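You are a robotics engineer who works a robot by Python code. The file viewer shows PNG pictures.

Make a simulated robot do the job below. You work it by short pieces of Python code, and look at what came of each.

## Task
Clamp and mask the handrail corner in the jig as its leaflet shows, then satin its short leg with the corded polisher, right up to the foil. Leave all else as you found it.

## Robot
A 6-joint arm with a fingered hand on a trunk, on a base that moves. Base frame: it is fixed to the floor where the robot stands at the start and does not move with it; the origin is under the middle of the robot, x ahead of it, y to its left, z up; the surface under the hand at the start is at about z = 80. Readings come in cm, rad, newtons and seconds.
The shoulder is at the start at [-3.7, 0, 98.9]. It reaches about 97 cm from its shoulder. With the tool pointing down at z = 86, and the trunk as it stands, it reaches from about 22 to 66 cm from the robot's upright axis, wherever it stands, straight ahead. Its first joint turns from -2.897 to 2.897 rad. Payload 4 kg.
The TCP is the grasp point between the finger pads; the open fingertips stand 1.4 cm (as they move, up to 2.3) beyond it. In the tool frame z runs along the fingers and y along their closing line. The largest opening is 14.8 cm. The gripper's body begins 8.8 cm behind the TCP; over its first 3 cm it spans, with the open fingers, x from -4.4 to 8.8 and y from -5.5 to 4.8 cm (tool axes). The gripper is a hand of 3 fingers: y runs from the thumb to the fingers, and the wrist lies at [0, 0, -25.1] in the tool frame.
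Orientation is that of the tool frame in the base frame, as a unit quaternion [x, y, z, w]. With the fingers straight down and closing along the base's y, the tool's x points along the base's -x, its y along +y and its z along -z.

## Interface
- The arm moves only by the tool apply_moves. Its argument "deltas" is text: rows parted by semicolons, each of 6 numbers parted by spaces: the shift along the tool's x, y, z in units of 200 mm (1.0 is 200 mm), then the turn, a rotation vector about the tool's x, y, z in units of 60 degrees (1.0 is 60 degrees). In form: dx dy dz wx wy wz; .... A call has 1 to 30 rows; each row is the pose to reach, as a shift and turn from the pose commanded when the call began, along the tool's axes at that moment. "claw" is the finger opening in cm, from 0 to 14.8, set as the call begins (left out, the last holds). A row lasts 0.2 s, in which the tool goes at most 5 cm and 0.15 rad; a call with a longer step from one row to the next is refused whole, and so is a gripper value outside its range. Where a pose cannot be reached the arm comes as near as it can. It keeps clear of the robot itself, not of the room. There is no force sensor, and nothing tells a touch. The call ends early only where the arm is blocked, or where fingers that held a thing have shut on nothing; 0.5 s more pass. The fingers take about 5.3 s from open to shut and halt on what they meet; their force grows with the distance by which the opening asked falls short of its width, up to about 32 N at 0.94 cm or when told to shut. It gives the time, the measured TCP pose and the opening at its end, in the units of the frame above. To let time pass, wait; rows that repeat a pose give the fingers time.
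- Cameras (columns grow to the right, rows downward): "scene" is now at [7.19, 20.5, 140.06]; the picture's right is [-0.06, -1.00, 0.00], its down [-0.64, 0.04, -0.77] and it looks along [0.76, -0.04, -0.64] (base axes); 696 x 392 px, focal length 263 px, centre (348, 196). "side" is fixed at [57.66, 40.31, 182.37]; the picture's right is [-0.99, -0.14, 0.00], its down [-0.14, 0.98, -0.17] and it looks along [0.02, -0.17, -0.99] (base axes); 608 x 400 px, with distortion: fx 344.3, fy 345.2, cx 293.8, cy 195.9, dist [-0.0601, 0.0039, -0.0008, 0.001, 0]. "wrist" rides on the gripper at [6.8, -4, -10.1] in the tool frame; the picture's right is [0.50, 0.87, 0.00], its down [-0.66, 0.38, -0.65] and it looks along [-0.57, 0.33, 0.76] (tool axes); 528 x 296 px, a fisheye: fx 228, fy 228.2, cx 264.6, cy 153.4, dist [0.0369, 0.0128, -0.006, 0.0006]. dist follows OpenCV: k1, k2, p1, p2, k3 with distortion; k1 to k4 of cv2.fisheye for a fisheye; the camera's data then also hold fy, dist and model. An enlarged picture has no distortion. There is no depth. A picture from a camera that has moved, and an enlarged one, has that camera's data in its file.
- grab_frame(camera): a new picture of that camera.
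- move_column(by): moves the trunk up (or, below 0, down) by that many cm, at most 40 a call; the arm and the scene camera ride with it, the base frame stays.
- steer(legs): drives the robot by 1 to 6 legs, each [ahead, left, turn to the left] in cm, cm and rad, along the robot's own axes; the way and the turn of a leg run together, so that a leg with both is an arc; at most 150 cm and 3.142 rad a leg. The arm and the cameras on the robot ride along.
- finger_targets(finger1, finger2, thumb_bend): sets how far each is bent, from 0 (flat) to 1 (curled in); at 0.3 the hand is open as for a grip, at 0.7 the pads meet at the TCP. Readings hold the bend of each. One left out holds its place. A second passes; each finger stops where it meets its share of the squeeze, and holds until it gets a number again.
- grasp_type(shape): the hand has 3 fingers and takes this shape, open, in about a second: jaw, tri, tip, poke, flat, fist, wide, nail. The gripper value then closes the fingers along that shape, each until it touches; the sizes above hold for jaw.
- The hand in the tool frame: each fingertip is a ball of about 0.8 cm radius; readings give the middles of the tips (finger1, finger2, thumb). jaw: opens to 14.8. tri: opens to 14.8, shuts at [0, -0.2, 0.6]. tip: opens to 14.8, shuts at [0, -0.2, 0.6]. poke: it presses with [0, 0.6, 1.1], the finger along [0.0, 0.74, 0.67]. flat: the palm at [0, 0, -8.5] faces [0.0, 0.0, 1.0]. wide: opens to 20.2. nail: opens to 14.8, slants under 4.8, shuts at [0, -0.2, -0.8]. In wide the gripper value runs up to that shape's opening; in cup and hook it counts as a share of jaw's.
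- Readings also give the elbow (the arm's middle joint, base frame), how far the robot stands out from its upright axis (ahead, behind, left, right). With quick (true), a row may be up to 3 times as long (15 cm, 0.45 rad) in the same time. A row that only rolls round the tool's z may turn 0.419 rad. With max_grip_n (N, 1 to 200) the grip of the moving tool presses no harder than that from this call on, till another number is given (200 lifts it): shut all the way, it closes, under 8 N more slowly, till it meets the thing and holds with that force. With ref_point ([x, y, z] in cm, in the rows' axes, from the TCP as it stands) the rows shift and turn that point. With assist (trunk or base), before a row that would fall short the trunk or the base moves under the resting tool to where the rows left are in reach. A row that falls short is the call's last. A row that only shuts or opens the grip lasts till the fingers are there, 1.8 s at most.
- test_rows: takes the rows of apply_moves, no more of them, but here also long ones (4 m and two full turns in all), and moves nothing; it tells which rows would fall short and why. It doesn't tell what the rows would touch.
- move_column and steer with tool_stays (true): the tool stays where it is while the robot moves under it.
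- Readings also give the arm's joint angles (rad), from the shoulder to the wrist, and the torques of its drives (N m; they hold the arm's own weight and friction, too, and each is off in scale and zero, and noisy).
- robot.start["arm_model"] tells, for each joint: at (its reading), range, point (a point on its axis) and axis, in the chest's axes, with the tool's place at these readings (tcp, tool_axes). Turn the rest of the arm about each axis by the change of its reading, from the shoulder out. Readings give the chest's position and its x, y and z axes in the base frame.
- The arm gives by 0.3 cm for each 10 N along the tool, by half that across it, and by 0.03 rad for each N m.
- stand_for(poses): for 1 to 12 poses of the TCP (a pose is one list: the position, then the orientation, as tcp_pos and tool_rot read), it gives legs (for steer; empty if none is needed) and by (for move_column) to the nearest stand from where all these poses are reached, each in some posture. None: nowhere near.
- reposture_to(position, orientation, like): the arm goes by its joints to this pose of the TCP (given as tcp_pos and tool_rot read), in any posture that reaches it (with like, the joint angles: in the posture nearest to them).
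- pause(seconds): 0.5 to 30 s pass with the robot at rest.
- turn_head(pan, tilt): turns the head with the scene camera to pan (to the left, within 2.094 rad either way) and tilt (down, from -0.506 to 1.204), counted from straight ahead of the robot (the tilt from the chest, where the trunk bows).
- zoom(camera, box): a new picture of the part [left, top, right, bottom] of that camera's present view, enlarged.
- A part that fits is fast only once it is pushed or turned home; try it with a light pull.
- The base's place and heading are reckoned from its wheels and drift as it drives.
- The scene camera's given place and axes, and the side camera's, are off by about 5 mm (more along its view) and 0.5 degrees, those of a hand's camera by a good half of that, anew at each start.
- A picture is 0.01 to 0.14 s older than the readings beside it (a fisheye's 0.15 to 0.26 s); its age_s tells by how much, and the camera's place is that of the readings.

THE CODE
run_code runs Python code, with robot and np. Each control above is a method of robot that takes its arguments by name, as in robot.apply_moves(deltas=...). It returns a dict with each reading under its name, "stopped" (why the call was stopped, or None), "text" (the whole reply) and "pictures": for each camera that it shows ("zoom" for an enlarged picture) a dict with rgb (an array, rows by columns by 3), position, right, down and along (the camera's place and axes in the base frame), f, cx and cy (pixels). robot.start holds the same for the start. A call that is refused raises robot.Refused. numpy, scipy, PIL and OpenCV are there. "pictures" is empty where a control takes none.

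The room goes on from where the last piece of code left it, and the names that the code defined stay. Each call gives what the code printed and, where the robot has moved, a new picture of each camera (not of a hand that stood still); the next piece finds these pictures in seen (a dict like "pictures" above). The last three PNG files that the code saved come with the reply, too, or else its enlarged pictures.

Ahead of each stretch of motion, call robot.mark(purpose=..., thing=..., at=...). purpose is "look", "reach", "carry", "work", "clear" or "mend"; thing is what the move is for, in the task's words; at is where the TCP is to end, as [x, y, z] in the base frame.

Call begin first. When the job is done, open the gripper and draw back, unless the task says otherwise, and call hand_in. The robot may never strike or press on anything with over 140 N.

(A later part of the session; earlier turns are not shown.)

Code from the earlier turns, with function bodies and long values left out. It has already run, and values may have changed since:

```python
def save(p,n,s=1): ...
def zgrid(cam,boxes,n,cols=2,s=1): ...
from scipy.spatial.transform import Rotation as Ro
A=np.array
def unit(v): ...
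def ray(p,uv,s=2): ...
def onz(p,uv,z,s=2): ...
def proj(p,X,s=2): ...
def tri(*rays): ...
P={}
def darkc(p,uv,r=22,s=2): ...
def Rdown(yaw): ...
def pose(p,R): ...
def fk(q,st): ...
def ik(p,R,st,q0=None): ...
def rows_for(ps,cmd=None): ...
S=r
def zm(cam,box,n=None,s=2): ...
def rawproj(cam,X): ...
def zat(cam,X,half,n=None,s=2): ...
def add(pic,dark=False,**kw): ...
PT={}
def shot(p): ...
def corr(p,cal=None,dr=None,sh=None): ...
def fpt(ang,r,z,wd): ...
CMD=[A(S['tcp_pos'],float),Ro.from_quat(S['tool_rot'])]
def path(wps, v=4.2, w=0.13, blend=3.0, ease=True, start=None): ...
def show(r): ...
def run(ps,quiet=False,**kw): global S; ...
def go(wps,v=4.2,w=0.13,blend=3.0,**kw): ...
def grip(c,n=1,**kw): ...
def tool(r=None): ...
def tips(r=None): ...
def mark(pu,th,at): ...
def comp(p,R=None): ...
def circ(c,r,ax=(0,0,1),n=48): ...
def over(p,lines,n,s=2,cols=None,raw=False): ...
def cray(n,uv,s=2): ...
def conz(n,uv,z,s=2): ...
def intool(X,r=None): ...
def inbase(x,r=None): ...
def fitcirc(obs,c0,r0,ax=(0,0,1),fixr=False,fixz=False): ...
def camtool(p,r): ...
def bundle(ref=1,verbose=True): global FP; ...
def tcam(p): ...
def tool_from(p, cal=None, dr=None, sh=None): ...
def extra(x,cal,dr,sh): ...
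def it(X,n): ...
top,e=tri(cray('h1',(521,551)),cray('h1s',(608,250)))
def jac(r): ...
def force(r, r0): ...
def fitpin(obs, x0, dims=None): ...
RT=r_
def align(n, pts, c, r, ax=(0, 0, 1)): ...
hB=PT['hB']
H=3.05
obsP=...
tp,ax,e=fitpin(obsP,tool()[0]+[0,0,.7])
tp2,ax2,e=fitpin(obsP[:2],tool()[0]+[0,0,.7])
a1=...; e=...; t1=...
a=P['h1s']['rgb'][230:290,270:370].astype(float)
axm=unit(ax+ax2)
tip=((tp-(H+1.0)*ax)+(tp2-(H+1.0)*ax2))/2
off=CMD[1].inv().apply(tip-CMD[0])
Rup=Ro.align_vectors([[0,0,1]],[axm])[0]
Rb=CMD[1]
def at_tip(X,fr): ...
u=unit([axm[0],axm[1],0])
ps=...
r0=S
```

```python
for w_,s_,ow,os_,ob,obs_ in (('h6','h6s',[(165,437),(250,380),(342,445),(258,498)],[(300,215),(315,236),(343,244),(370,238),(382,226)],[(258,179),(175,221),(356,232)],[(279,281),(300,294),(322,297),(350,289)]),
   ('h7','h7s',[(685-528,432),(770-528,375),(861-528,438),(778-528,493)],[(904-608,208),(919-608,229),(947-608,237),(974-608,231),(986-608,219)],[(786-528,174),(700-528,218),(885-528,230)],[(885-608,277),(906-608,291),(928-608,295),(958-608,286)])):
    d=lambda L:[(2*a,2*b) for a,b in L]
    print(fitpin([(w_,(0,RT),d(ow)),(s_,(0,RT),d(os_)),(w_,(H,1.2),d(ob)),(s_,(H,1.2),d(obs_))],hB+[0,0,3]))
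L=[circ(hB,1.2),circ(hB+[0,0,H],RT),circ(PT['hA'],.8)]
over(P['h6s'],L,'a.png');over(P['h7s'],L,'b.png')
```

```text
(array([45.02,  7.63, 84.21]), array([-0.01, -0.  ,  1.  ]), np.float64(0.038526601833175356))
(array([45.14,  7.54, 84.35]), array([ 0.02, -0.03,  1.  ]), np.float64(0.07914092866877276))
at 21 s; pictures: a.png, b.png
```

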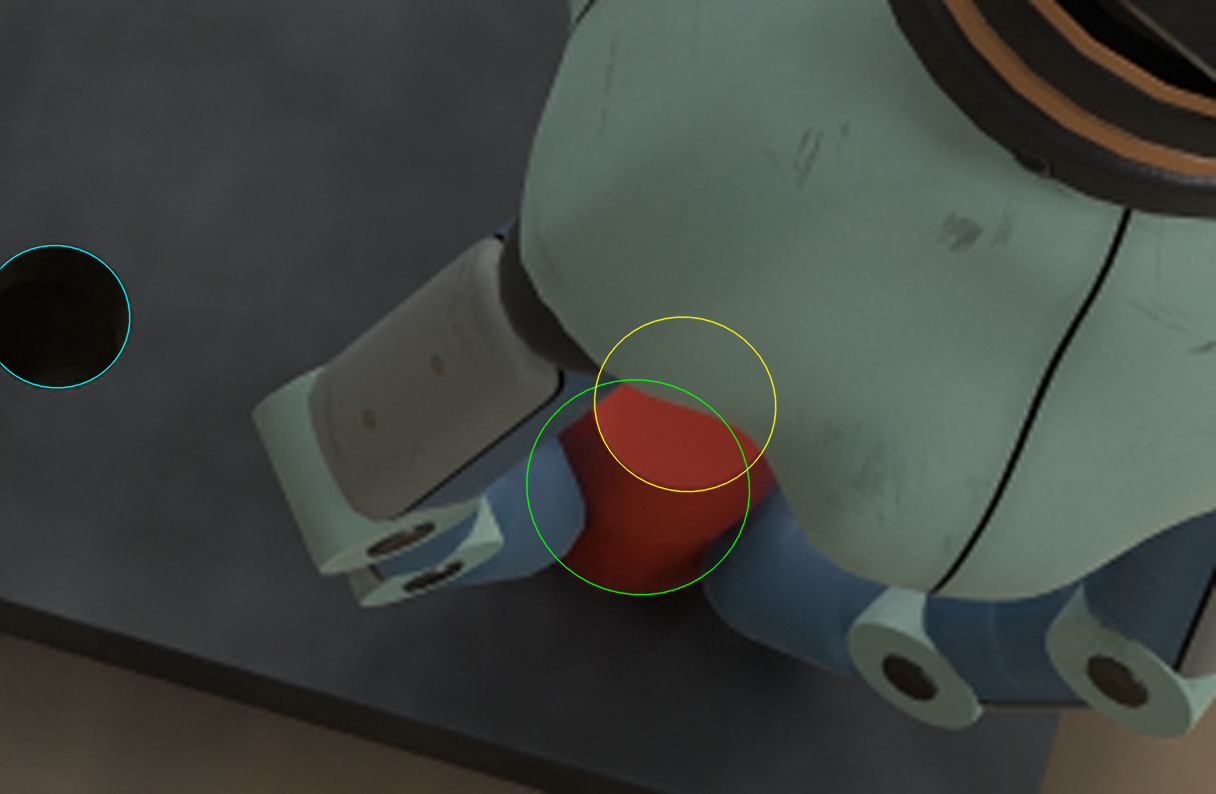

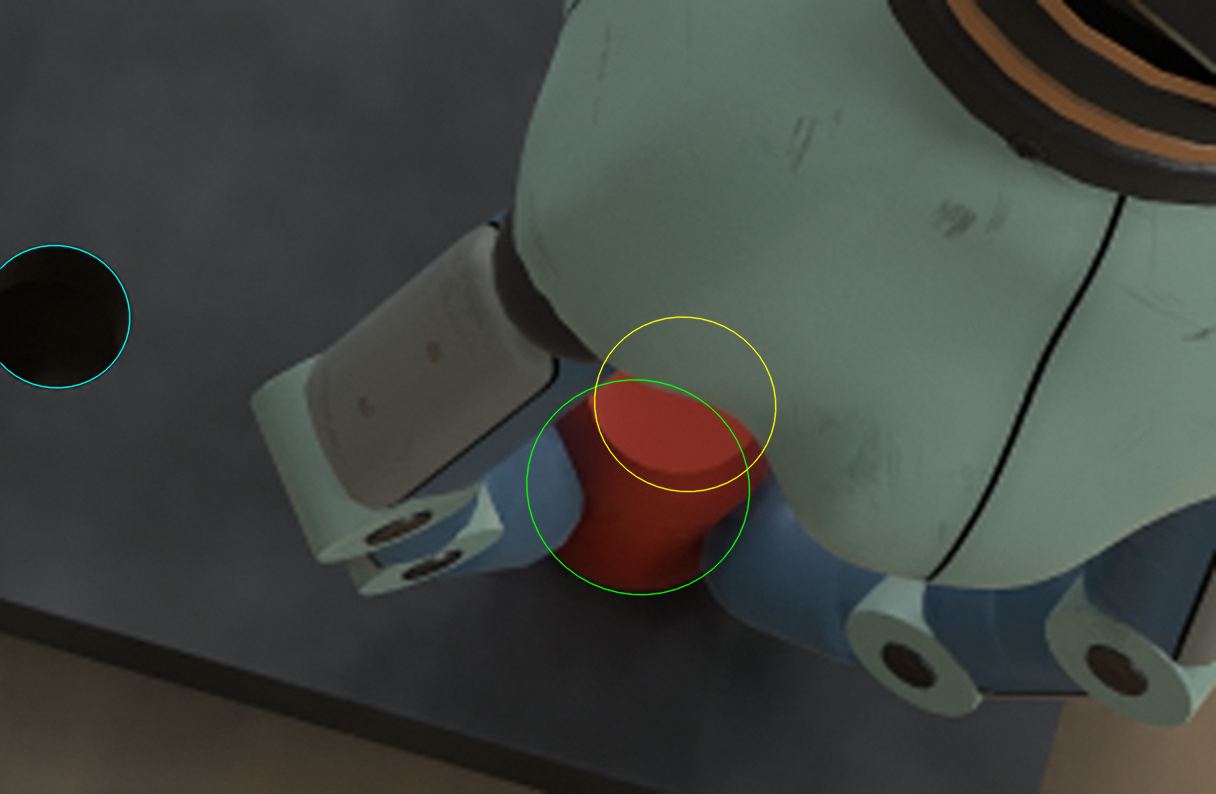

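```python
run([at_tip(hB+[0,0,z],1) for z in (-1.1,-1.45)])
mark('clear','red pin',[45,7.6,89])
grip(3.9)
mark('reach','second red pin',[85.7,-12.55,83.9])
go([((44.7,7.6,89.5),Rdown(0)),((55,3,92),Rdown(-5)),((82,-11.5,92),Rdown(-20)),((85.7,-12.58,87.5),Rdown(-20))])
P['w3']=zm('wrist',[150,20,380,250],'a.png')
P['jig_sc3']=zm('scene',[262,205,442,352],'b.png')
```

```text
t 22.4 tcp [45.05, 7.65, 83.35] err [0.07 0.09 0.42] rot [-0.11 -0.11 -0.01] w 2.3 stopped None
  bend [0.67, 0.66, 0.63] tips [[1.33, 0.83, 0.36], [-1.48, 0.7, 0.44], [-0.07, -1.92, 0.59]] 
  q [-0.822, -0.056, 0.0, 2.517, -0.449, 0.447, -0.527] tau [-0.11, -6.79, 0.48, -3.34, -0.03, 0.15, 0.01] chest [15.79, -9.05, 99.51]
t 23.4 tcp [45.11, 7.67, 82.89] err [ 0.13  0.11 -0.04] rot [0. 0. 0.] w 3.87 stopped None
  bend [0.6, 0.59, 0.6] tips [[2.31, 1.36, 0.64], [-2.42, 1.27, 0.62], [-0.07, -2.81, 0.75]] 
  q [-0.817, -0.047, 0.0, 2.52, -0.452, 0.436, -0.527] tau [-0.21, -11.83, 0.55, -6.68, 0.04, 0.2, -0.07] chest [15.84, -9.03, 99.5]
t 27.2 tcp [85.79, -12.73, 87.54] err [ 0.09 -0.15  0.04] rot [-0.13 -0.09  0.08] w 3.9 stopped None
  bend [0.6, 0.6, 0.59] tips [[2.4, 1.38, 0.57], [-2.36, 1.35, 0.61], [-0.07, -2.81, 0.75]] 
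  q [-0.117, 0.749, 0.0, 0.88, -0.026, 1.311, -1.258] tau [-0.23, -35.35, 0.89, -9.73, -0.13, 0.09, 0.0] chest [15.83, -9.02, 99.5]
at 27 s; pictures: scene, wrist, side, a.png, b.png
```

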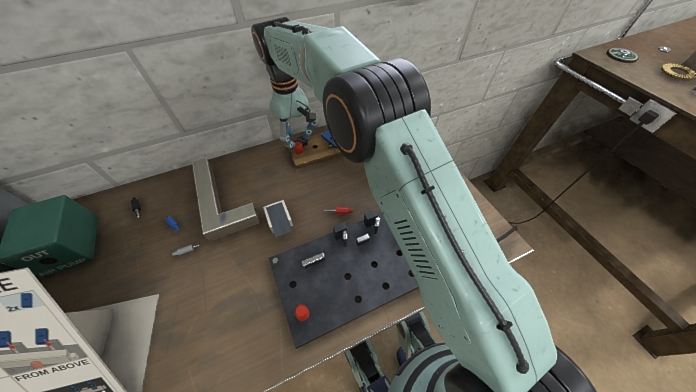

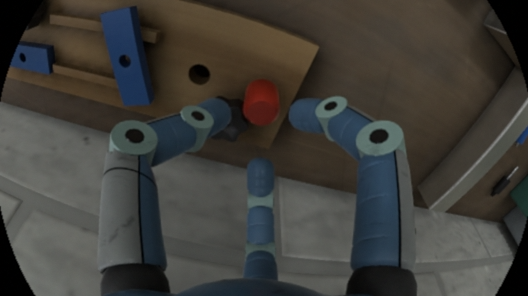

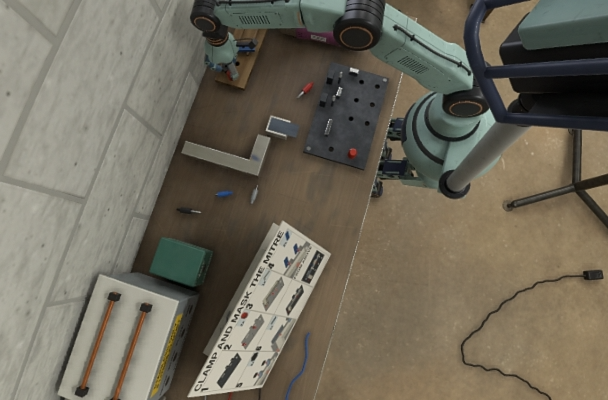

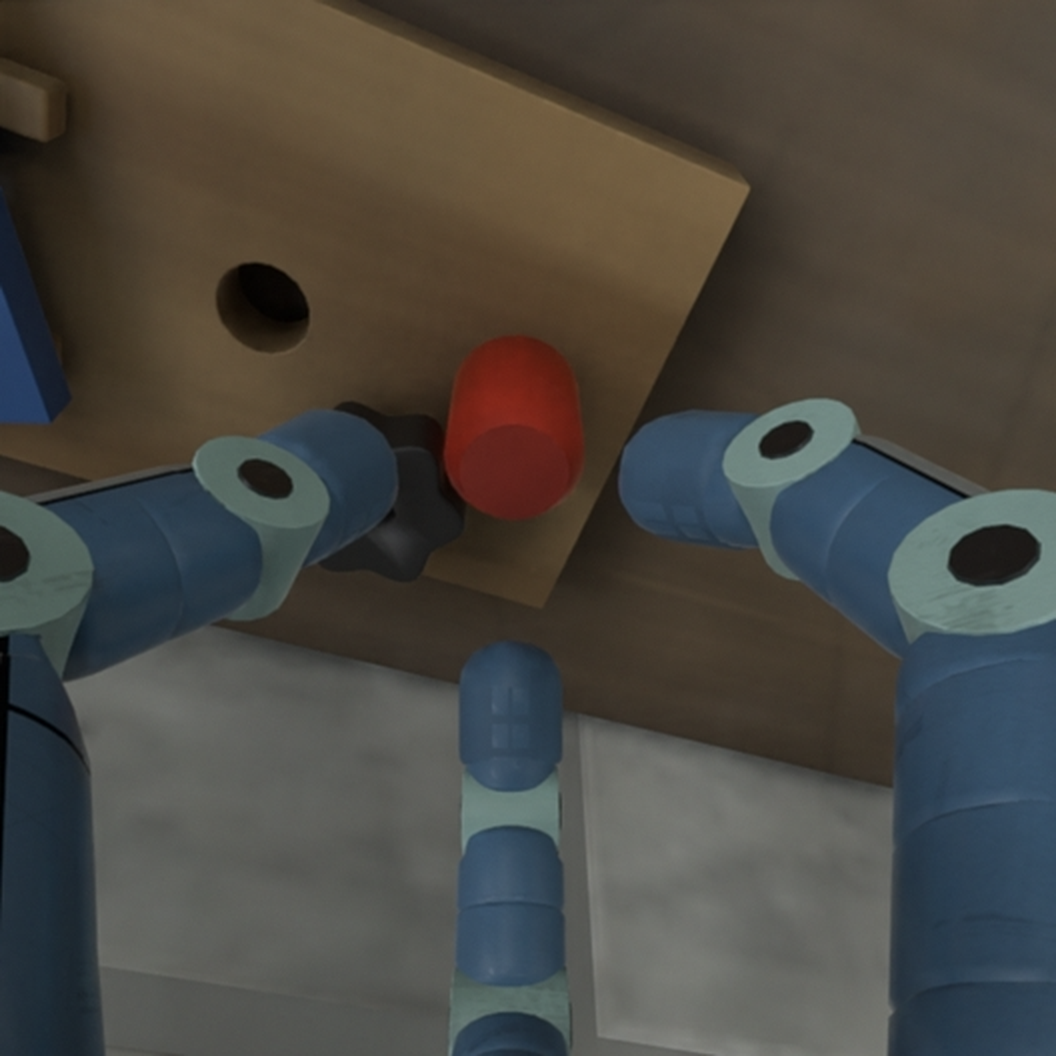

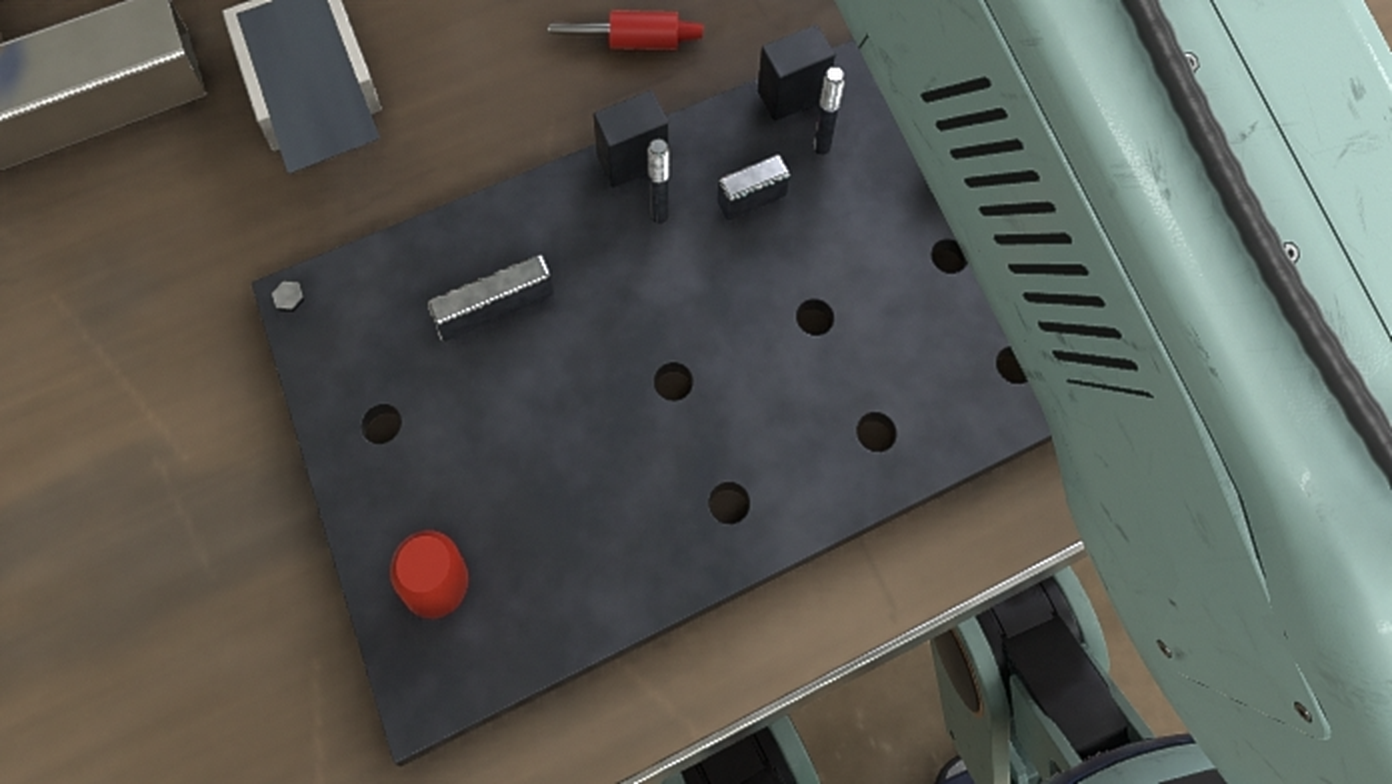

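```python
add('w3',pin2=(515,471),th1=(263,308),tFL=(750,188),tBL=(542,608))
P['w3b']=zm('wrist',[10,0,170,125],'c.png')
X=conz('w3',(515,471),84.6);d=it(X,'w3');print(X,d,CMD[0]+CMD[1].apply(d))
tgt=CMD[0]+CMD[1].apply(d);tgt[2]=84.0
go([(tgt+[0,0,2],CMD[1]),(tgt,CMD[1])],v=2,blend=1)
grip(0,max_grip_n=20)
mark('carry','second red pin',[45.4,-10.5,83.5])
h=PT['h1m']
go([(CMD[0]+[0,0,2.0],CMD[1])],v=1.5,quiet=True)
go([(CMD[0]+[0,0,6],CMD[1]),((70,-11.5,94),Rdown(-20)),((h[0],h[1],94),Rdown(-20)),((h[0],h[1],85.8),Rdown(-20))])
P['h4']=zm('wrist',[215,70,305,170],'a.png');P['h4c']=zat('scene',h+[0,0,2],3.5);P['h4s']=zat('side',h+[0,0,2],3.5)
save(P['h4c'],'b.png',2)
```

```text
[ 85.57 -12.58  84.6 ] [ 0.22 -0.06  2.96] [ 85.48 -12.56  84.54]
t 28.4 tcp [85.46, -12.54, 83.89] err [-0.02  0.02 -0.11] rot [-0.13 -0.09  0.08] w 3.9 stopped None
  bend [0.6, 0.6, 0.59] tips [[2.4, 1.38, 0.57], [-2.36, 1.35, 0.61], [-0.07, -2.81, 0.75]] 
  q [-0.117, 0.761, 0.0, 0.956, -0.028, 1.22, -1.257] tau [0.14, -35.27, 0.35, -9.93, -0.01, 0.07, 0.01] chest [15.84, -9.03, 99.5]
t 29.8 tcp [85.46, -12.54, 83.89] err [-0.02  0.02 -0.11] rot [-0.13 -0.09  0.08] w 1.95 stopped None
  bend [0.66, 0.64, 0.65] tips [[1.25, 0.74, 0.61], [-1.73, 1.06, 0.52], [-0.01, -1.72, 0.59]] 
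  q [-0.117, 0.761, 0.0, 0.956, -0.028, 1.22, -1.257] tau [0.03, -34.81, 0.68, -10.34, -0.04, 0.16, -0.04] chest [15.84, -9.03, 99.5]
t 34.4 tcp [45.28, -10.54, 85.71] err [-0.15 -0.02 -0.09] rot [ 0.23 -0.04 -0.04] w 2.03 stopped None
  bend [0.67, 0.64, 0.65] tips [[1.32, 0.75, 0.52], [-1.73, 1.06, 0.52], [0.01, -1.68, 0.51]] 
  q [-0.126, -0.218, 0.0, 2.527, -0.04, 0.634, -1.223] tau [0.32, -9.92, 0.66, -7.51, -0.05, 0.27, -0.03] chest [15.79, -8.89, 99.47]
at 34 s; pictures: scene, wrist, side, c.png, a.png, b.png
```

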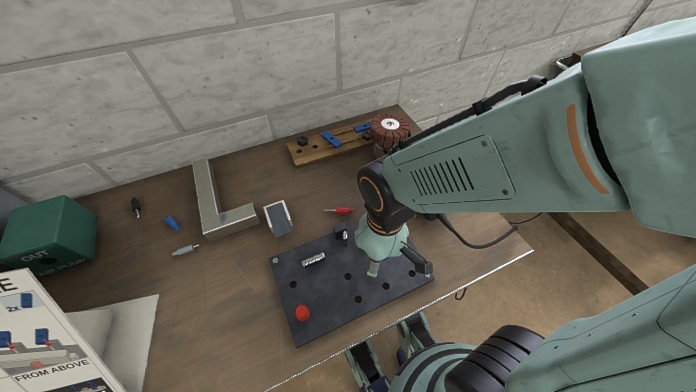

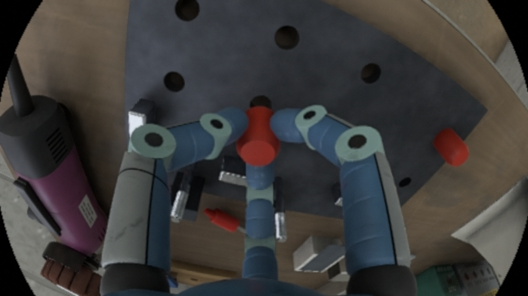

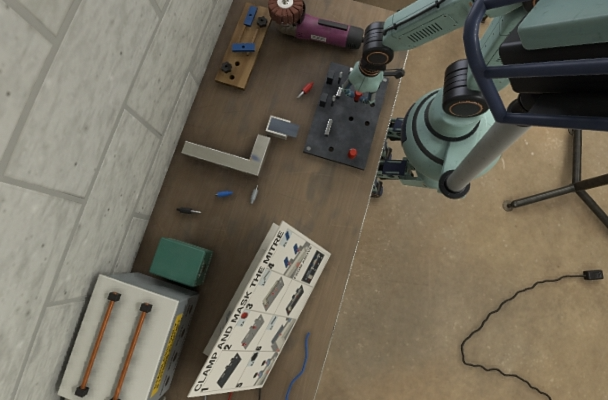

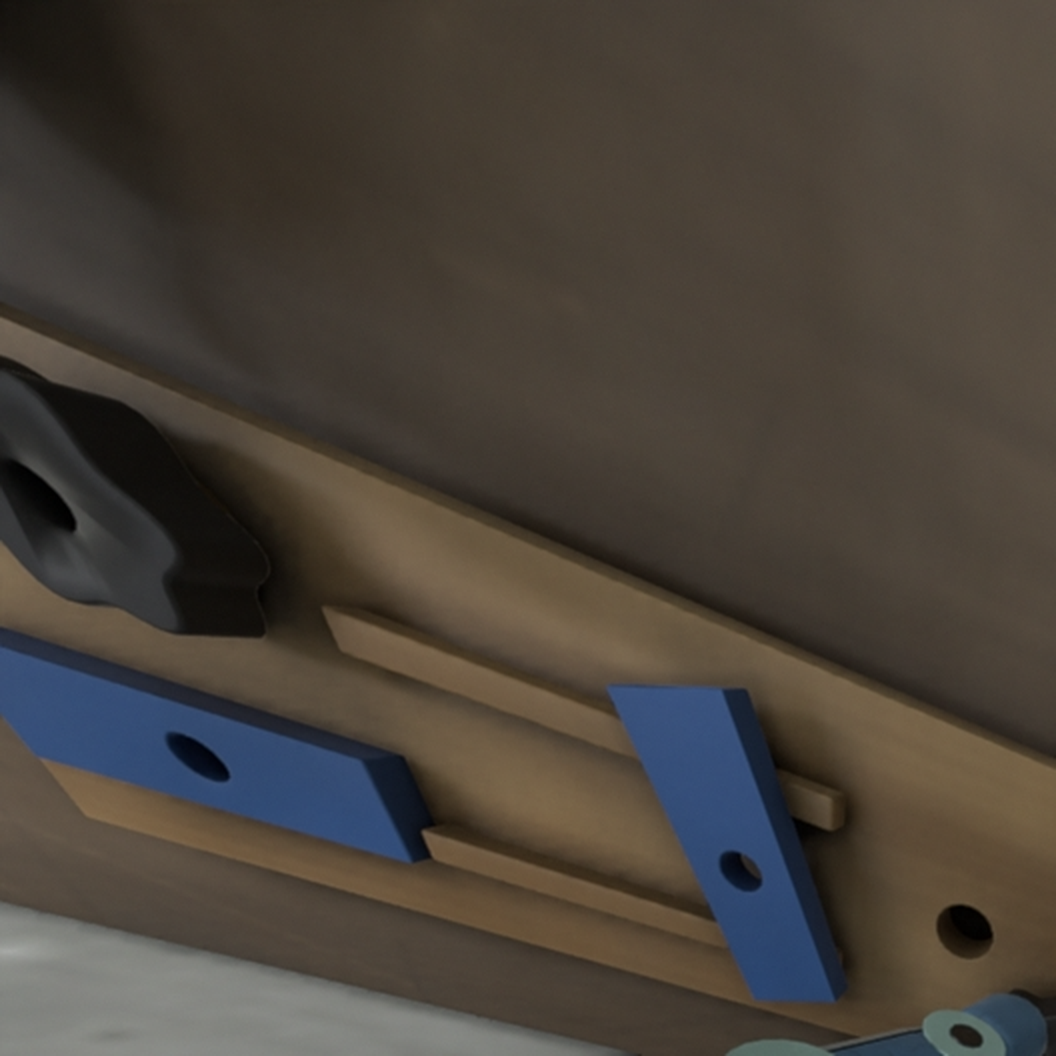

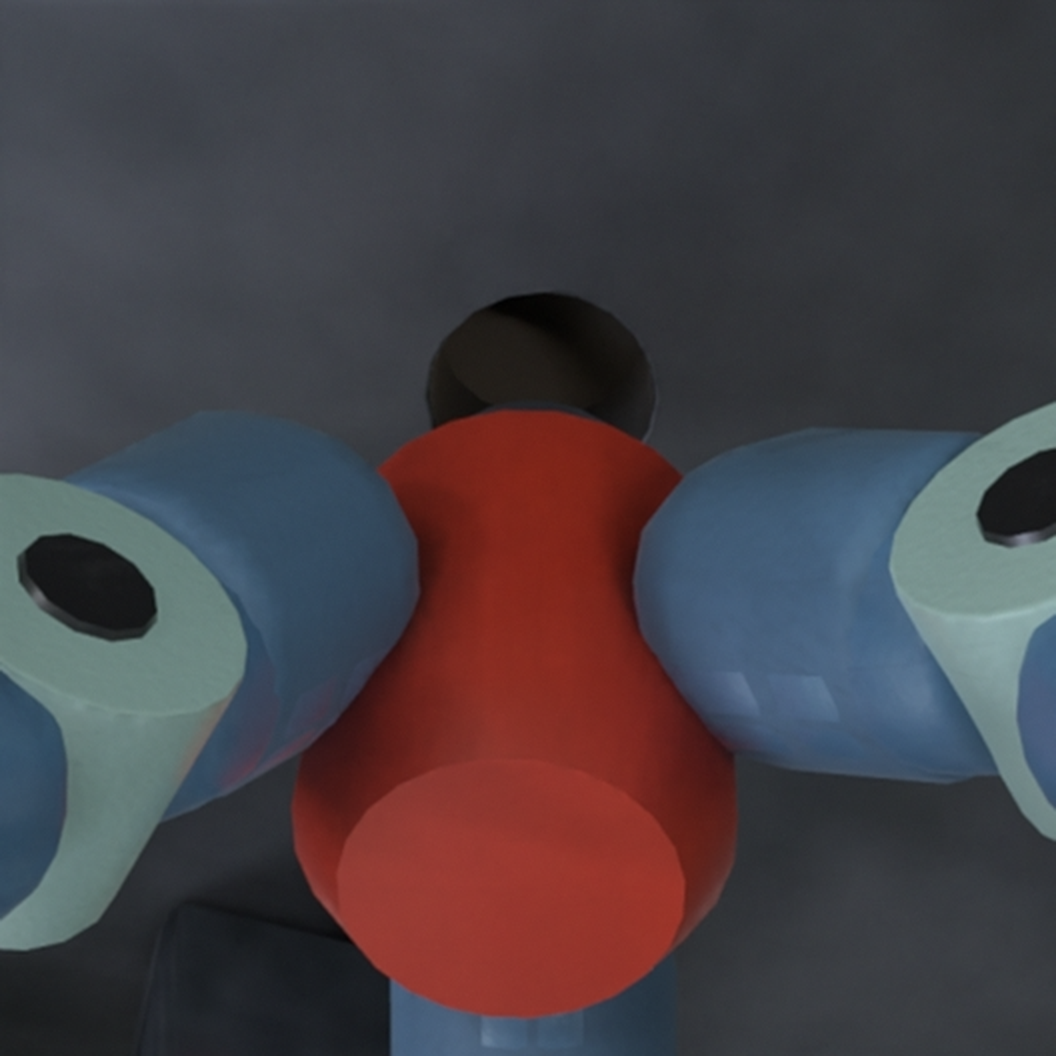

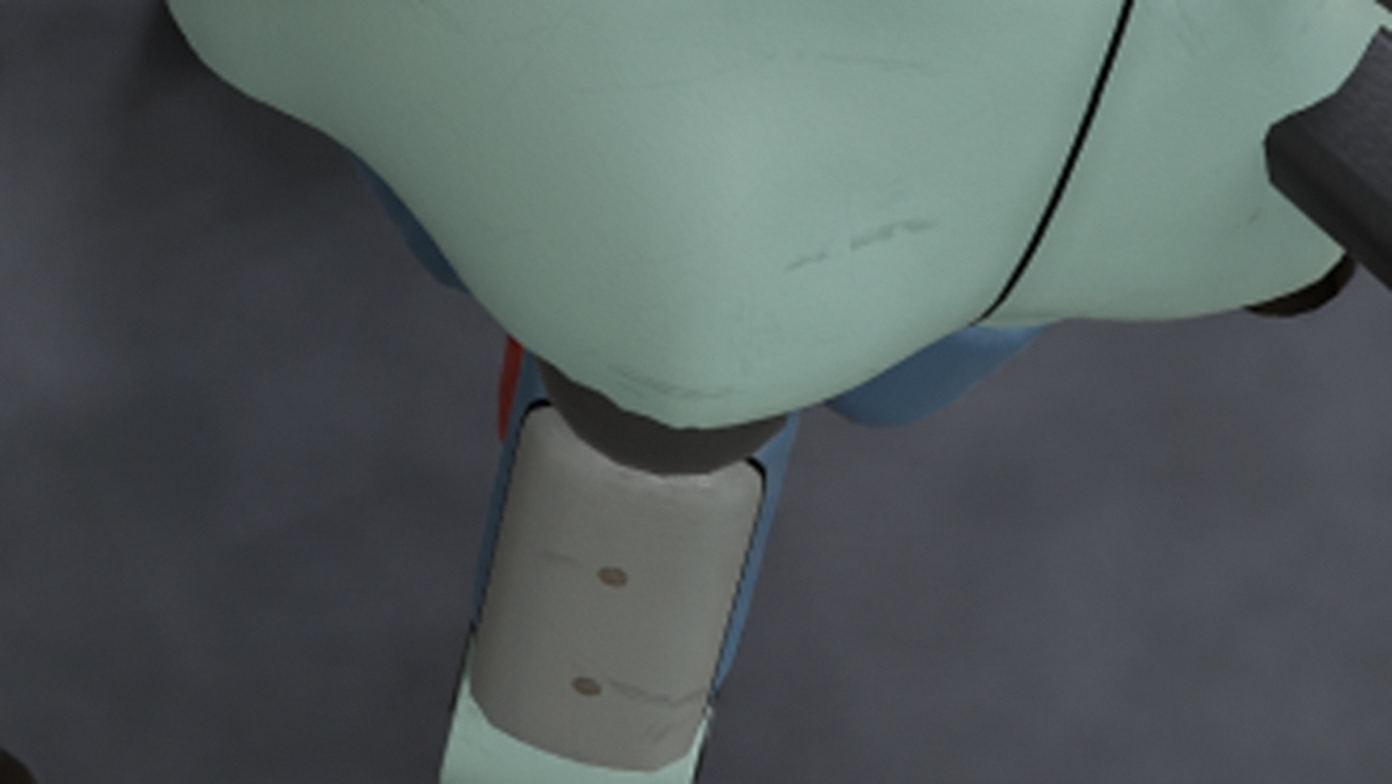

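```python
add('w3b',strap1=(741,871),strap2=(198,757),s1FR=(607,685),s1FL=(724,688),s1BL=(837,1003),s1BR=(755,1000),s2FL=(363,760),s2BL=(411,863),th1=(965,931),tBR=(88,817),knob2=(38,496))
P['j4']=zm('wrist',[110,0,420,250],'c.png')
save(P['h4s'],'a.png',2)
P['pol_sc3']=zm('scene',[280,105,410,170],'b.png')
```

```text
at 34 s; pictures: c.png, a.png, b.png
```

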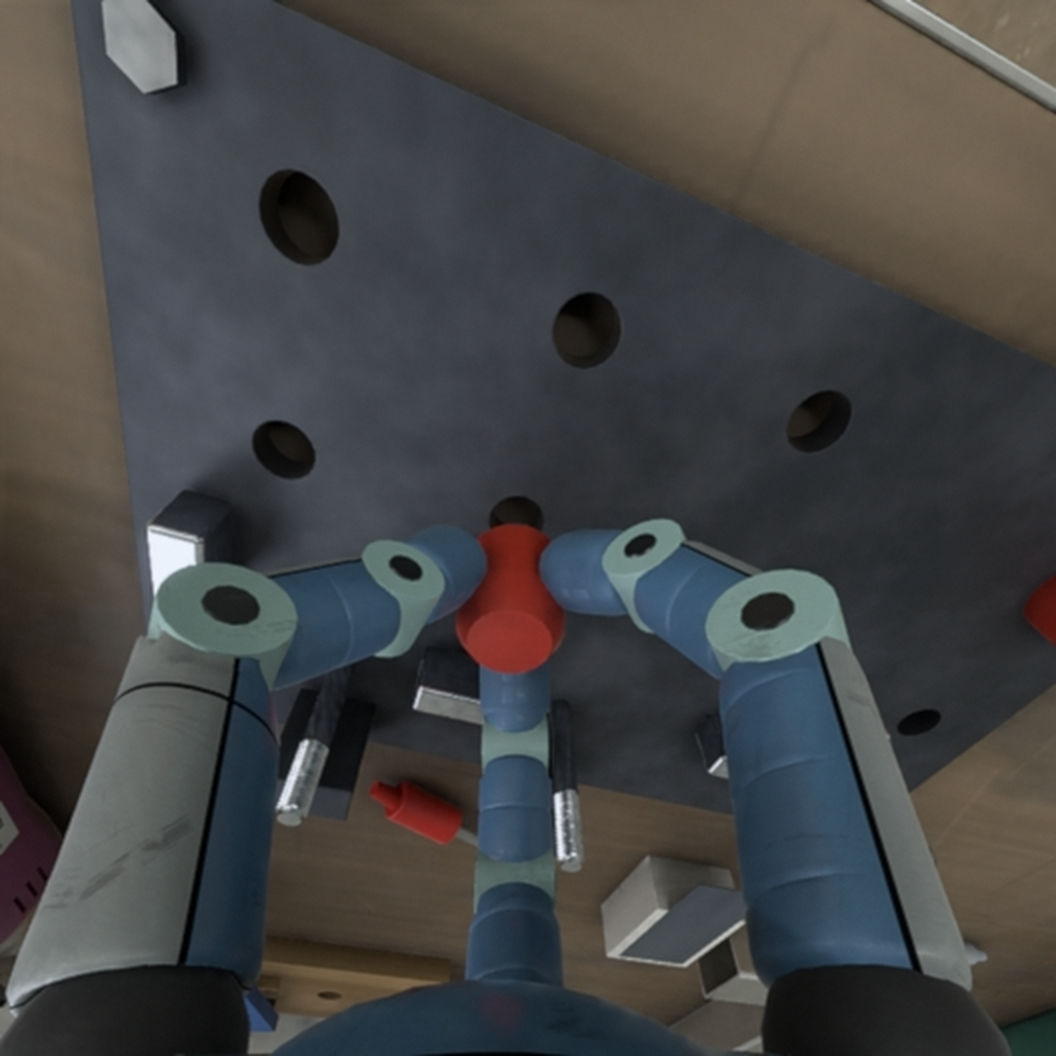

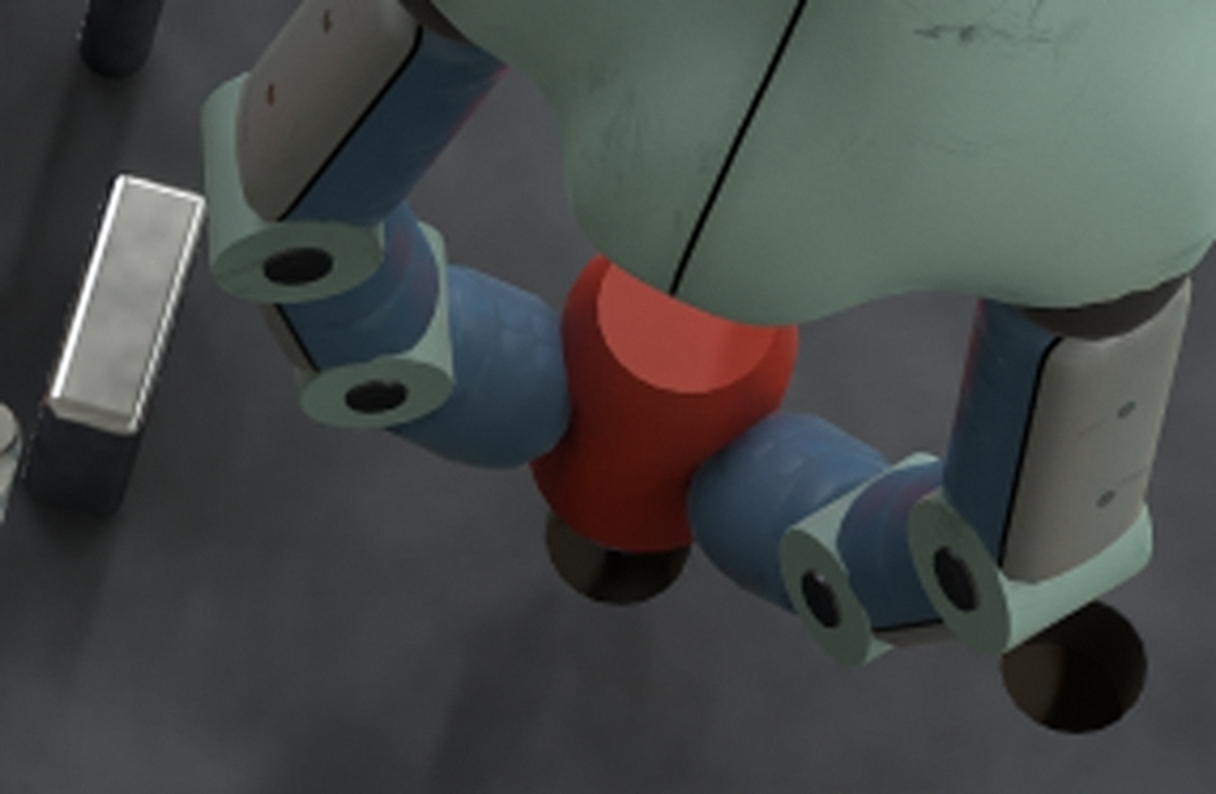

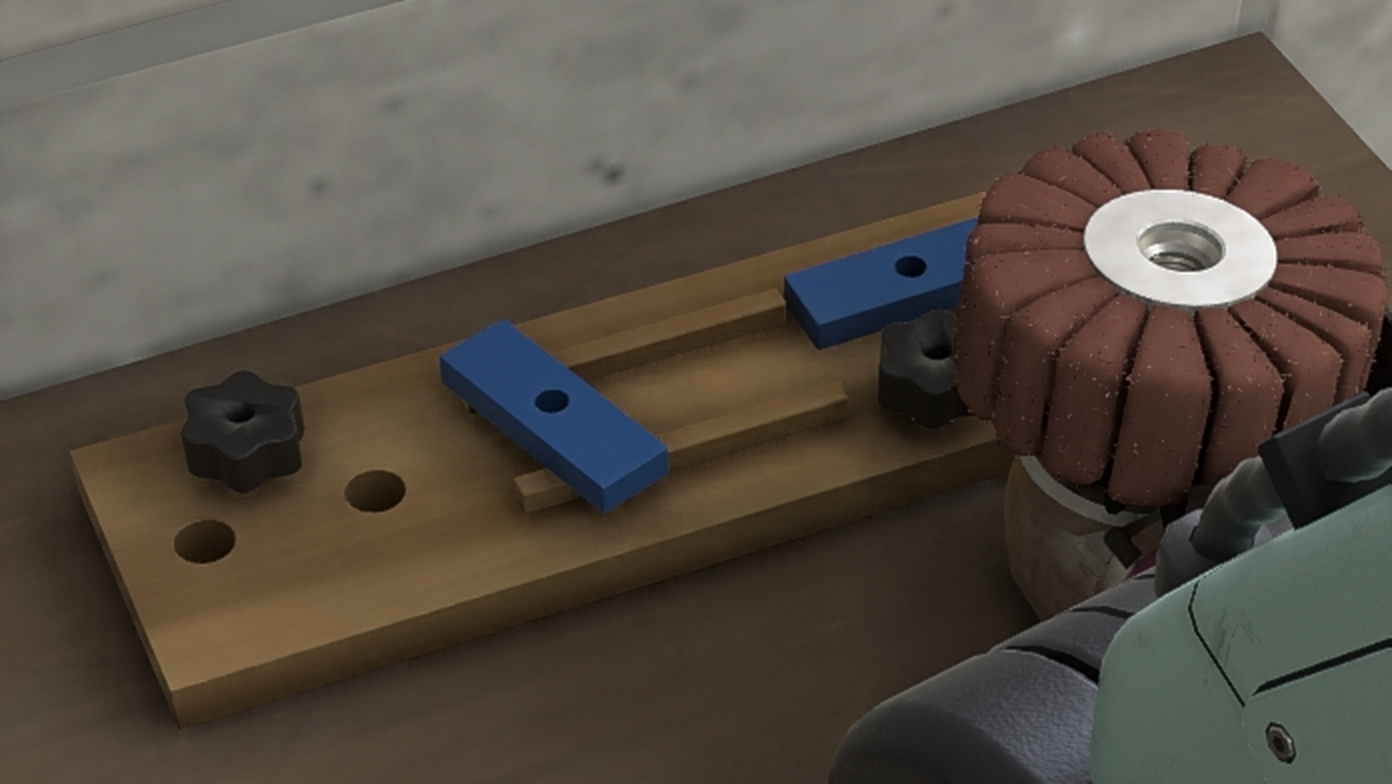

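```python
def shot(p):
    if p['cam']=='scene': return ('scene',p['stand'])+tuple(np.round(p['position'],2))
    return (p['cam'],)+tuple(np.round(p['position'],1))+tuple(np.round(p['along'],2))
add('j4',h2r=(300,218),h2m=(587,331),h2l=(818,422),h1r=(284,450),hA=(919,722),studR=(289,819),studL=(569,865),bBR=(606,957),bBL=(686,967),fFR=(702,885))
add('pol_sc3',knob1=(239,413),th1=(375,490),strap1=(552,401),strap2=(910,266),knob2=(936,350),tFL=(171,691),tBL=(69,451),s1FL=(604,487),s1FR=(669,448),s1BL=(440,356),s1BR=(505,320),s2BL=(784,276),s2FL=(819,325))
bundle()
h=PT['h1m']
align('h4',[(432,427),(426,390),(440,344),(480,309),(545,292),(600,308),(642,348),(657,395),(645,440)],h,.8)
align('h4s',[(546,535),(555,570),(585,596),(620,604),(660,592),(685,563)],h,.8)
obsP=[('h4',(0,RT),[(337,885),(355,830),(405,783),(505,757),(600,776),(660,822),(686,890),(660,958),(600,1000),(515,1017),(420,997),(358,946)]),
('h4',(H,1.2),[(378,467),(432,429),(480,414),(530,409),(590,418),(645,442),(683,474)]),
('h4s',(H,1.2),[(530,465),(552,512),(590,542),(640,552),(690,544)]),('h4s',(0,RT),[(598,305),(612,352),(650,385),(695,393),(745,375),(775,332)])]
tp,ax,e=fitpin(obsP,tool()[0]+[0,0,.7]);print(tp,ax,np.degrees(np.arccos(ax[2])),e,'bot',tp-H*ax,'tip',tp-(H+1.0)*ax,'hole',h,'tool',tool_from(P['h4'])[0],CMD[0])
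```

```text
big tray_side tFL [-3.24 -1.05]
rms 0.5741314416194057 FP [ 7.84 -1.47  0.86  6.66 -4.63  0.93]
wrist [ 0.19 -0.05  0.02] [ 0.05  0.28 -0.01]
scene [ 0.43 -0.22  0.49] [0.05 0.09 0.27]
side [-0.07 -0.59 -0.19] [ 0.06 -0.23  0.05]
{0: (array([-0.12,  0.06]), np.float64(-0.28))}
h1r [ 44.44 -16.95  81.04] [0.06 0.06 0.19]
h2r [ 39.27 -16.14  81.04] [0.06 0.06 0.19]
h1m [ 45.42 -10.5   81.04] [0.07 0.06 0.19]
h2m [40.27 -9.71 81.04] [0.06 0.05 0.19]
h1l [46.41 -4.08 81.04] [0.06 0.05 0.19]
h2l [41.26 -3.29 81.03] [0.06 0.05 0.19]
hA [51.41  6.6  81.05] [0.06 0.05 0.19]
hB [44.97  7.61 81.05] [0.06 0.06 0.19]
cFR [ 35.71 -19.58  81.03] [0.07 0.07 0.19]
cFL [40.51 11.53 81.02] [0.07 0.06 0.19]
cBR [ 54.97 -22.57  81.04] [0.06 0.07 0.19]
cBL [59.79  8.57 81.03] [0.06 0.06 0.19]
boltF [ 37.19 -18.6   81.39] [0.07 0.08 0.2 ]
boltB [58.26  7.5  81.51] [0.06 0.05 0.2 ]
studR [ 51.6  -15.49  87.53] [0.06 0.05 0.19]
studL [52.87 -7.62 87.45] [0.05 0.05 0.19]
fFR [61.93  1.11 83.03] [0.06 0.05 0.19]
fFL [62.54  5.15 83.01] [0.06 0.05 0.19]
fBL [71.44  3.77 83.  ] [0.07 0.05 0.19]
fBR [70.8  -0.29 83.  ] [0.06 0.05 0.19]
bBL [71.98  4.21 82.93] [0.07 0.05 0.19]
bBR [71.2  -0.86 82.93] [0.07 0.05 0.2 ]
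cLo [95.92 14.83 83.88] [0.1  0.07 0.2 ]
cLi [95.32 11.05 83.88] [0.1  0.06 0.2 ]
cO [71.97 18.58 83.86] [0.08 0.06 0.19]
cSi [73.95  5.99 83.86] [0.07 0.05 0.19]
cSo [70.09  6.61 83.87] [0.07 0.05 0.19]
pin1 [ 84.69 -17.45  84.67] [0.08 0.05 0.19]
pin2 [ 85.6  -12.54  84.61] [0.07 0.05 0.19]
knob1 [ 87.62 -14.99  83.59] [0.08 0.05 0.19]
strap1 [ 83.5  -22.63  83.35] [0.07 0.05 0.19]
tFL [81.2  -9.22 81.53] [0.06 0.04 0.19]
tBL [ 91.07 -10.95  81.53] [0.08 0.05 0.2 ]
s1FL [ 79.73 -21.99  83.33] [0.06 0.05 0.19]
s1BL [ 86.88 -20.92  83.31] [0.08 0.05 0.19]
s1FR [ 80.12 -24.33  83.34] [0.06 0.05 0.19]
knob2 [ 79.05 -32.66  83.59] [0.06 0.07 0.19]
strap2 [ 83.37 -34.94  82.58] [0.07 0.08 0.19]
s2FR [ 81.66 -38.26  82.57] [0.07 0.1  0.2 ]
s2BR [ 84.02 -38.61  82.59] [0.07 0.09 0.2 ]
s2FL [ 82.74 -31.19  82.58] [0.07 0.07 0.19]
tBR [ 85.8  -40.42  81.63] [0.08 0.13 0.21]
s2BL [ 85.07 -31.57  82.58] [0.07 0.07 0.19]
th1 [ 84.75 -17.47  81.64] [0.07 0.05 0.19]
s1BR [ 87.23 -23.26  83.33] [0.07 0.06 0.19]
h4 shift [-0.02  0.   -0.  ] 0.025
h4s shift [-0.02 -0.    0.  ] 0.008
[ 45.62 -10.59  86.22] [ 0.03 -0.03  1.  ] 2.385218642500849 0.058853267393391695 bot [ 45.54 -10.5   83.17] tip [ 45.51 -10.47  82.17] hole [ 45.42 -10.5   81.04] tool [ 45.3  -10.52  85.66] [ 45.43 -10.52  85.8 ]
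at 34 s; pictures: none, as the robot has not moved
```

```python
tip=tp-(H+1.0)*ax;t_,_=tool_from(P['h4'])
off=CMD[1].inv().apply(tip-CMD[0]);Rb=CMD[1]
def lean_pose(X,axw,ax0=None):
    R=Ro.align_vectors([unit(axw)],[ax if ax0 is None else ax0])[0]*Rb;return (A(X)-R.apply(off),R)
u=unit([1,-.4,0]);Z=A([0,0,1.]);r0=S
ps=[lean_pose(h+a*u+z*Z,Z+l*u) for a,z,l in ((-.05,.7,.07),(-.1,.25,.1),(-.1,-.05,.1),(0,-.12,.09),(.1,-.15,.07),(.1,-.22,.04),(.05,-.35,.02),(0,-.55,.015))]
print(robot.test_rows(deltas=rows_for(ps+[lean_pose(h-1.45*Z,Z+.015*u)]))['text'])
run(ps);print(force(S,r0))
P['h5']=zm('wrist',[215,70,305,170],'a.png',1)
```

```text
every row is in reach
fingertips at the last pose, as now bent (base frame): [[44.3, -9.2, 82.6], [47.2, -10.1, 82.6], [44.7, -12.0, 82.7]]
t 36.5 tcp [45.26, -10.37, 84.21] err [-0.03  0.1   0.09] rot [ 0.07  0.06 -0.05] w 1.97 stopped None
  bend [0.67, 0.64, 0.65] tips [[1.38, 0.77, 0.46], [-1.74, 0.89, 0.48], [0.01, -1.72, 0.65]] 
  q [-0.155, -0.183, 0.0, 2.557, -0.103, 0.559, -1.14] tau [-0.02, -10.15, 0.8, -8.64, 0.09, -0.53, -0.04] chest [15.78, -8.91, 99.47]
[ 2.66  1.12 -0.79]
at 36 s; pictures: scene, wrist, side, a.png
```

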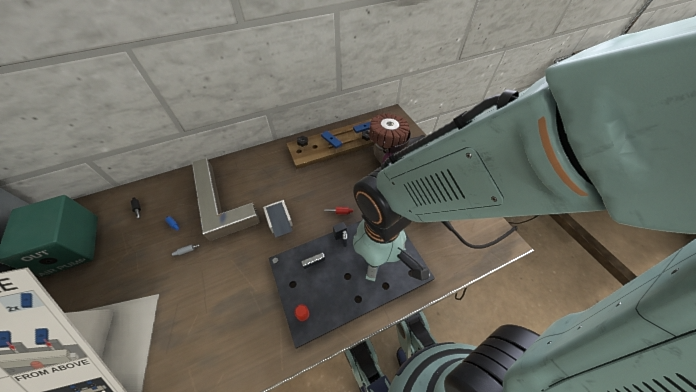

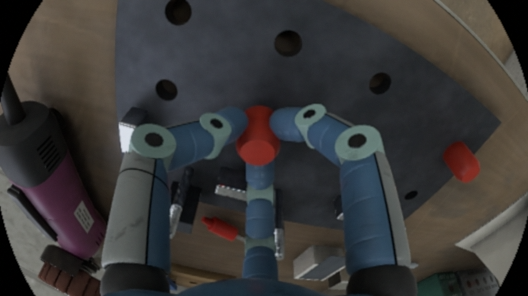

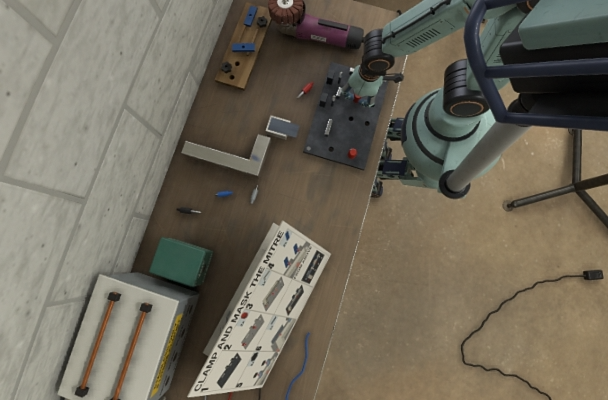

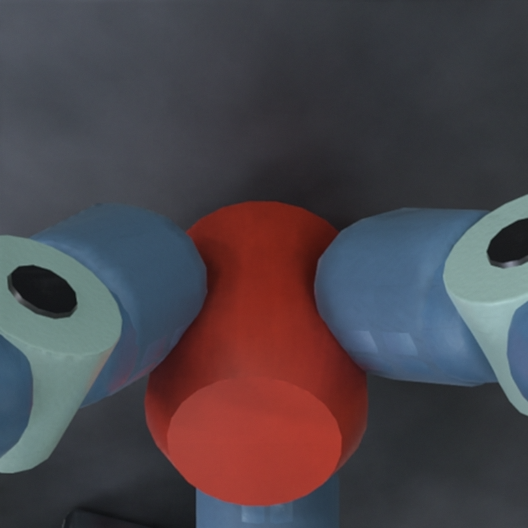

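```python
mark('work','second red pin',[45.4,-10.5,83.5])
run([lean_pose(h+z*Z,Z+.02*u) for z in (-.9,-1.25,-1.5)]);print(force(S,r0))
P['h6s']=zat('side',h+[0,0,1],4)
over(P['h6s'],[circ(h,1.2),circ(h+[0,0,H],RT),circ(PT['h2m'],.8)],'c.png',1)
mark('clear','second red pin',[45.4,-10.5,92])
grip(3.8)
ea=unit((PT['cFR']-PT['cFL']+PT['cBR']-PT['cBL'])*[1,1,0]);eb=A([ea[1],-ea[0],0]);print(ea,eb,np.degrees(np.arctan2(-eb[1],-eb[0])))
def jc(X): d=A(X)-PT['hB'];return A([d@ea,d@eb,d[2]])
F={'long_FL':((491,528),(436,324)),'long_FR':((521,426),(550,277)),'long_BL':((470,523),(428,303)),'short_FL':((568,267),(728,202)),'short_FR':((586,208),(790,177)),'end_BL':((637,93),(926,134)),'end_FL':((692,109),(958,186)),
'heelL_FL':((476,302),(607,146)),'heelL_FR':((492,248),(669,122)),'heelL_BL':((438,291),(594,113)),'heelR_FL':((521,149),(779,79)),'heelR_FR':((538,96),(834,56)),'heelR_BL':((485,137),(761,47))}
for k,(a,b) in F.items():
    X,e=tri(cray('jig_side',a),cray('jig_sc2',b));print(k,jc(X),e)
for k in('h1m','studL','studR','hA'): print(k,jc(PT[k]))
print('long block (wrist)',[jc(conz('w1a',uv,83.5)) for uv in((462,364),(606,466),(584,499),(438,404))])
print('short block (wrist)',[jc(conz('w1a',uv,83.5)) for uv in((57,77),(175,159),(155,206),(39,127))])
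```

```text
t 37.6 tcp [45.2, -10.56, 83.44] err [-0.11 -0.09  0.27] rot [-0.02 -0.09 -0.05] w 2.01 stopped None
  bend [0.66, 0.65, 0.65] tips [[1.36, 0.65, 0.52], [-1.55, 1.04, 0.5], [0.01, -1.72, 0.65]] 
  q [-0.154, -0.161, 0.0, 2.562, -0.106, 0.532, -1.136] tau [0.47, -8.06, 0.54, -7.25, -0.02, -1.15, 0.02] chest [15.8, -8.97, 99.61]
[  4.11  -0.27 -10.16]
t 38.8 tcp [45.44, -10.62, 83.2] err [ 0.13 -0.15  0.03] rot [-0.02 -0.09 -0.05] w 3.82 stopped None
  bend [0.6, 0.59, 0.6] tips [[2.34, 1.46, 0.53], [-2.43, 1.44, 0.54], [0.04, -2.75, 0.64]] 
  q [-0.152, -0.152, 0.0, 2.562, -0.106, 0.522, -1.138] tau [0.45, -10.86, 1.05, -6.25, -0.05, 0.22, -0.04] chest [15.85, -8.99, 99.45]
[-0.15 -0.99  0.  ] [-0.99  0.15  0.  ] -8.781030331133923
long_FL [ 3.29 -8.62  2.12] [0.06, 0.06]
long_FR [ 8.24 -8.59  2.22] [0.02, 0.02]
long_BL [ 3.27 -9.6   2.07] [0.08, 0.08]
short_FL [16.35 -8.63  2.09] [0.03, 0.03]
short_FR [19.32 -8.59  2.14] [0.09, 0.09]
end_BL [25.58 -7.89  2.2 ] [0.02, 0.02]
end_FL [25.61 -5.21  2.07] [0.03, 0.03]
heelL_FL [ 12.37 -12.09   4.36] [0.06, 0.06]
heelL_FR [ 15.22 -12.14   4.12] [0.03, 0.03]
heelL_BL [ 12.52 -13.9    4.09] [0.05, 0.05]
heelR_FL [ 20.49 -12.24   3.74] [0.01, 0.01]
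heelR_FR [ 23.17 -12.2    3.88] [0.01, 0.01]
heelR_BL [ 20.49 -13.96   3.89] [0.01, 0.01]
h1m [17.84 -3.21 -0.01]
studL [ 13.85 -10.13   6.4 ]
studR [ 21.82 -10.08   6.48]
hA [ 0.02 -6.52  0.  ]
long block (wrist) [array([ 8.28, -8.63,  2.45]), array([ 3.47, -8.64,  2.45]), array([ 3.42, -9.58,  2.45]), array([ 8.27, -9.68,  2.45])]
short block (wrist) [array([19.18, -8.63,  2.45]), array([16.35, -8.6 ,  2.45]), array([16.38, -9.6 ,  2.45]), array([19.22, -9.61,  2.45])]
at 39 s; pictures: scene, wrist, side, c.png
```

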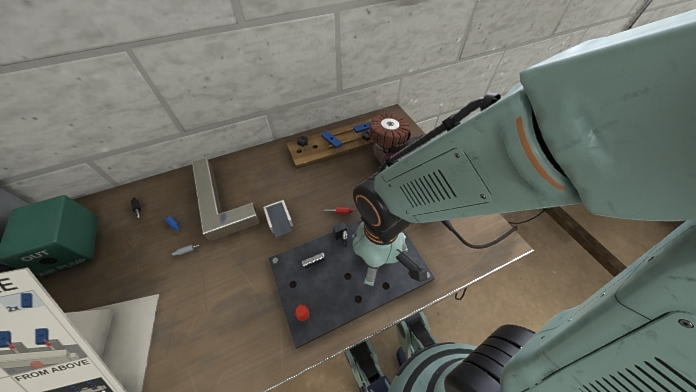

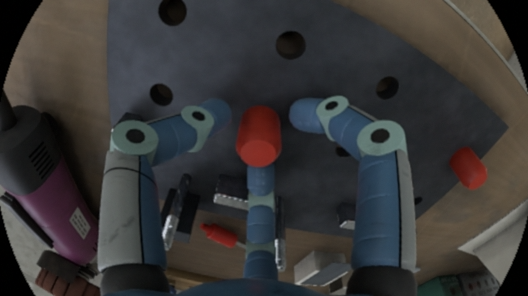

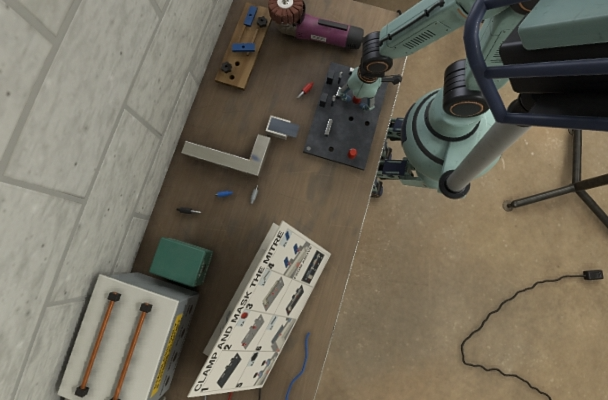

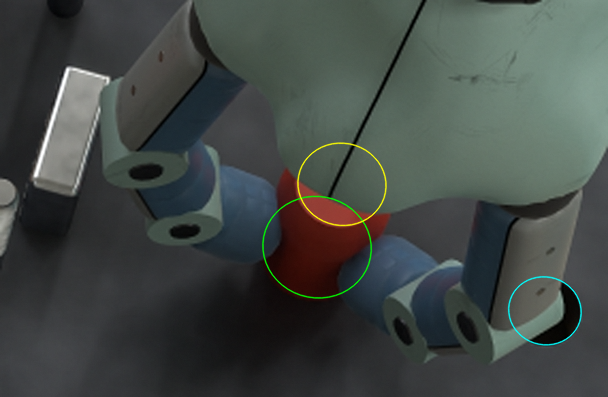

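```python
el=unit((PT['cLo']-PT['cO'])*[1,1,0]);es=A([el[1],-el[0],0])
g=PT['cO']+9.9*el+2.95*es;g[2]=82.7;psi=np.degrees(np.arctan2(el[1],el[0]))+60;print(g,psi)
go([((45.3,-10.5,89.5),Rdown(-20))],v=3,quiet=True)
mark('reach','handrail corner',g)
go([((47,-8,94),Rdown(-15)),((g[0]-4,g[1]-2,92),Rdown(psi)),(g+[0,0,4],Rdown(psi))],claw=7.4)
P['c1']=zm('wrist',[90,0,440,230],'a.png')
P['c1s']=zm('scene',[180,130,305,245],'b.png')
P['jig_sc3']=zm('scene',[262,205,442,352],'c.png')
```

```text
[81.29 14.13 82.7 ] 51.093186805612376
t 43.3 tcp [81.2, 14.2, 86.72] err [-0.09  0.07  0.02] rot [-0.05  0.1  -0.01] w 7.39 stopped None
  bend [0.5, 0.5, 0.5] tips [[3.88, 2.32, 0.58], [-3.9, 2.32, 0.61], [0.02, -4.61, 0.57]] 
  q [-0.546, 0.771, 0.0, 0.908, -0.108, 1.293, -2.053] tau [-1.82, -35.17, 0.7, -9.98, -0.03, 0.09, -0.07] chest [15.84, -8.99, 99.45]
at 43 s; pictures: scene, wrist, side, a.png, b.png, c.png
```

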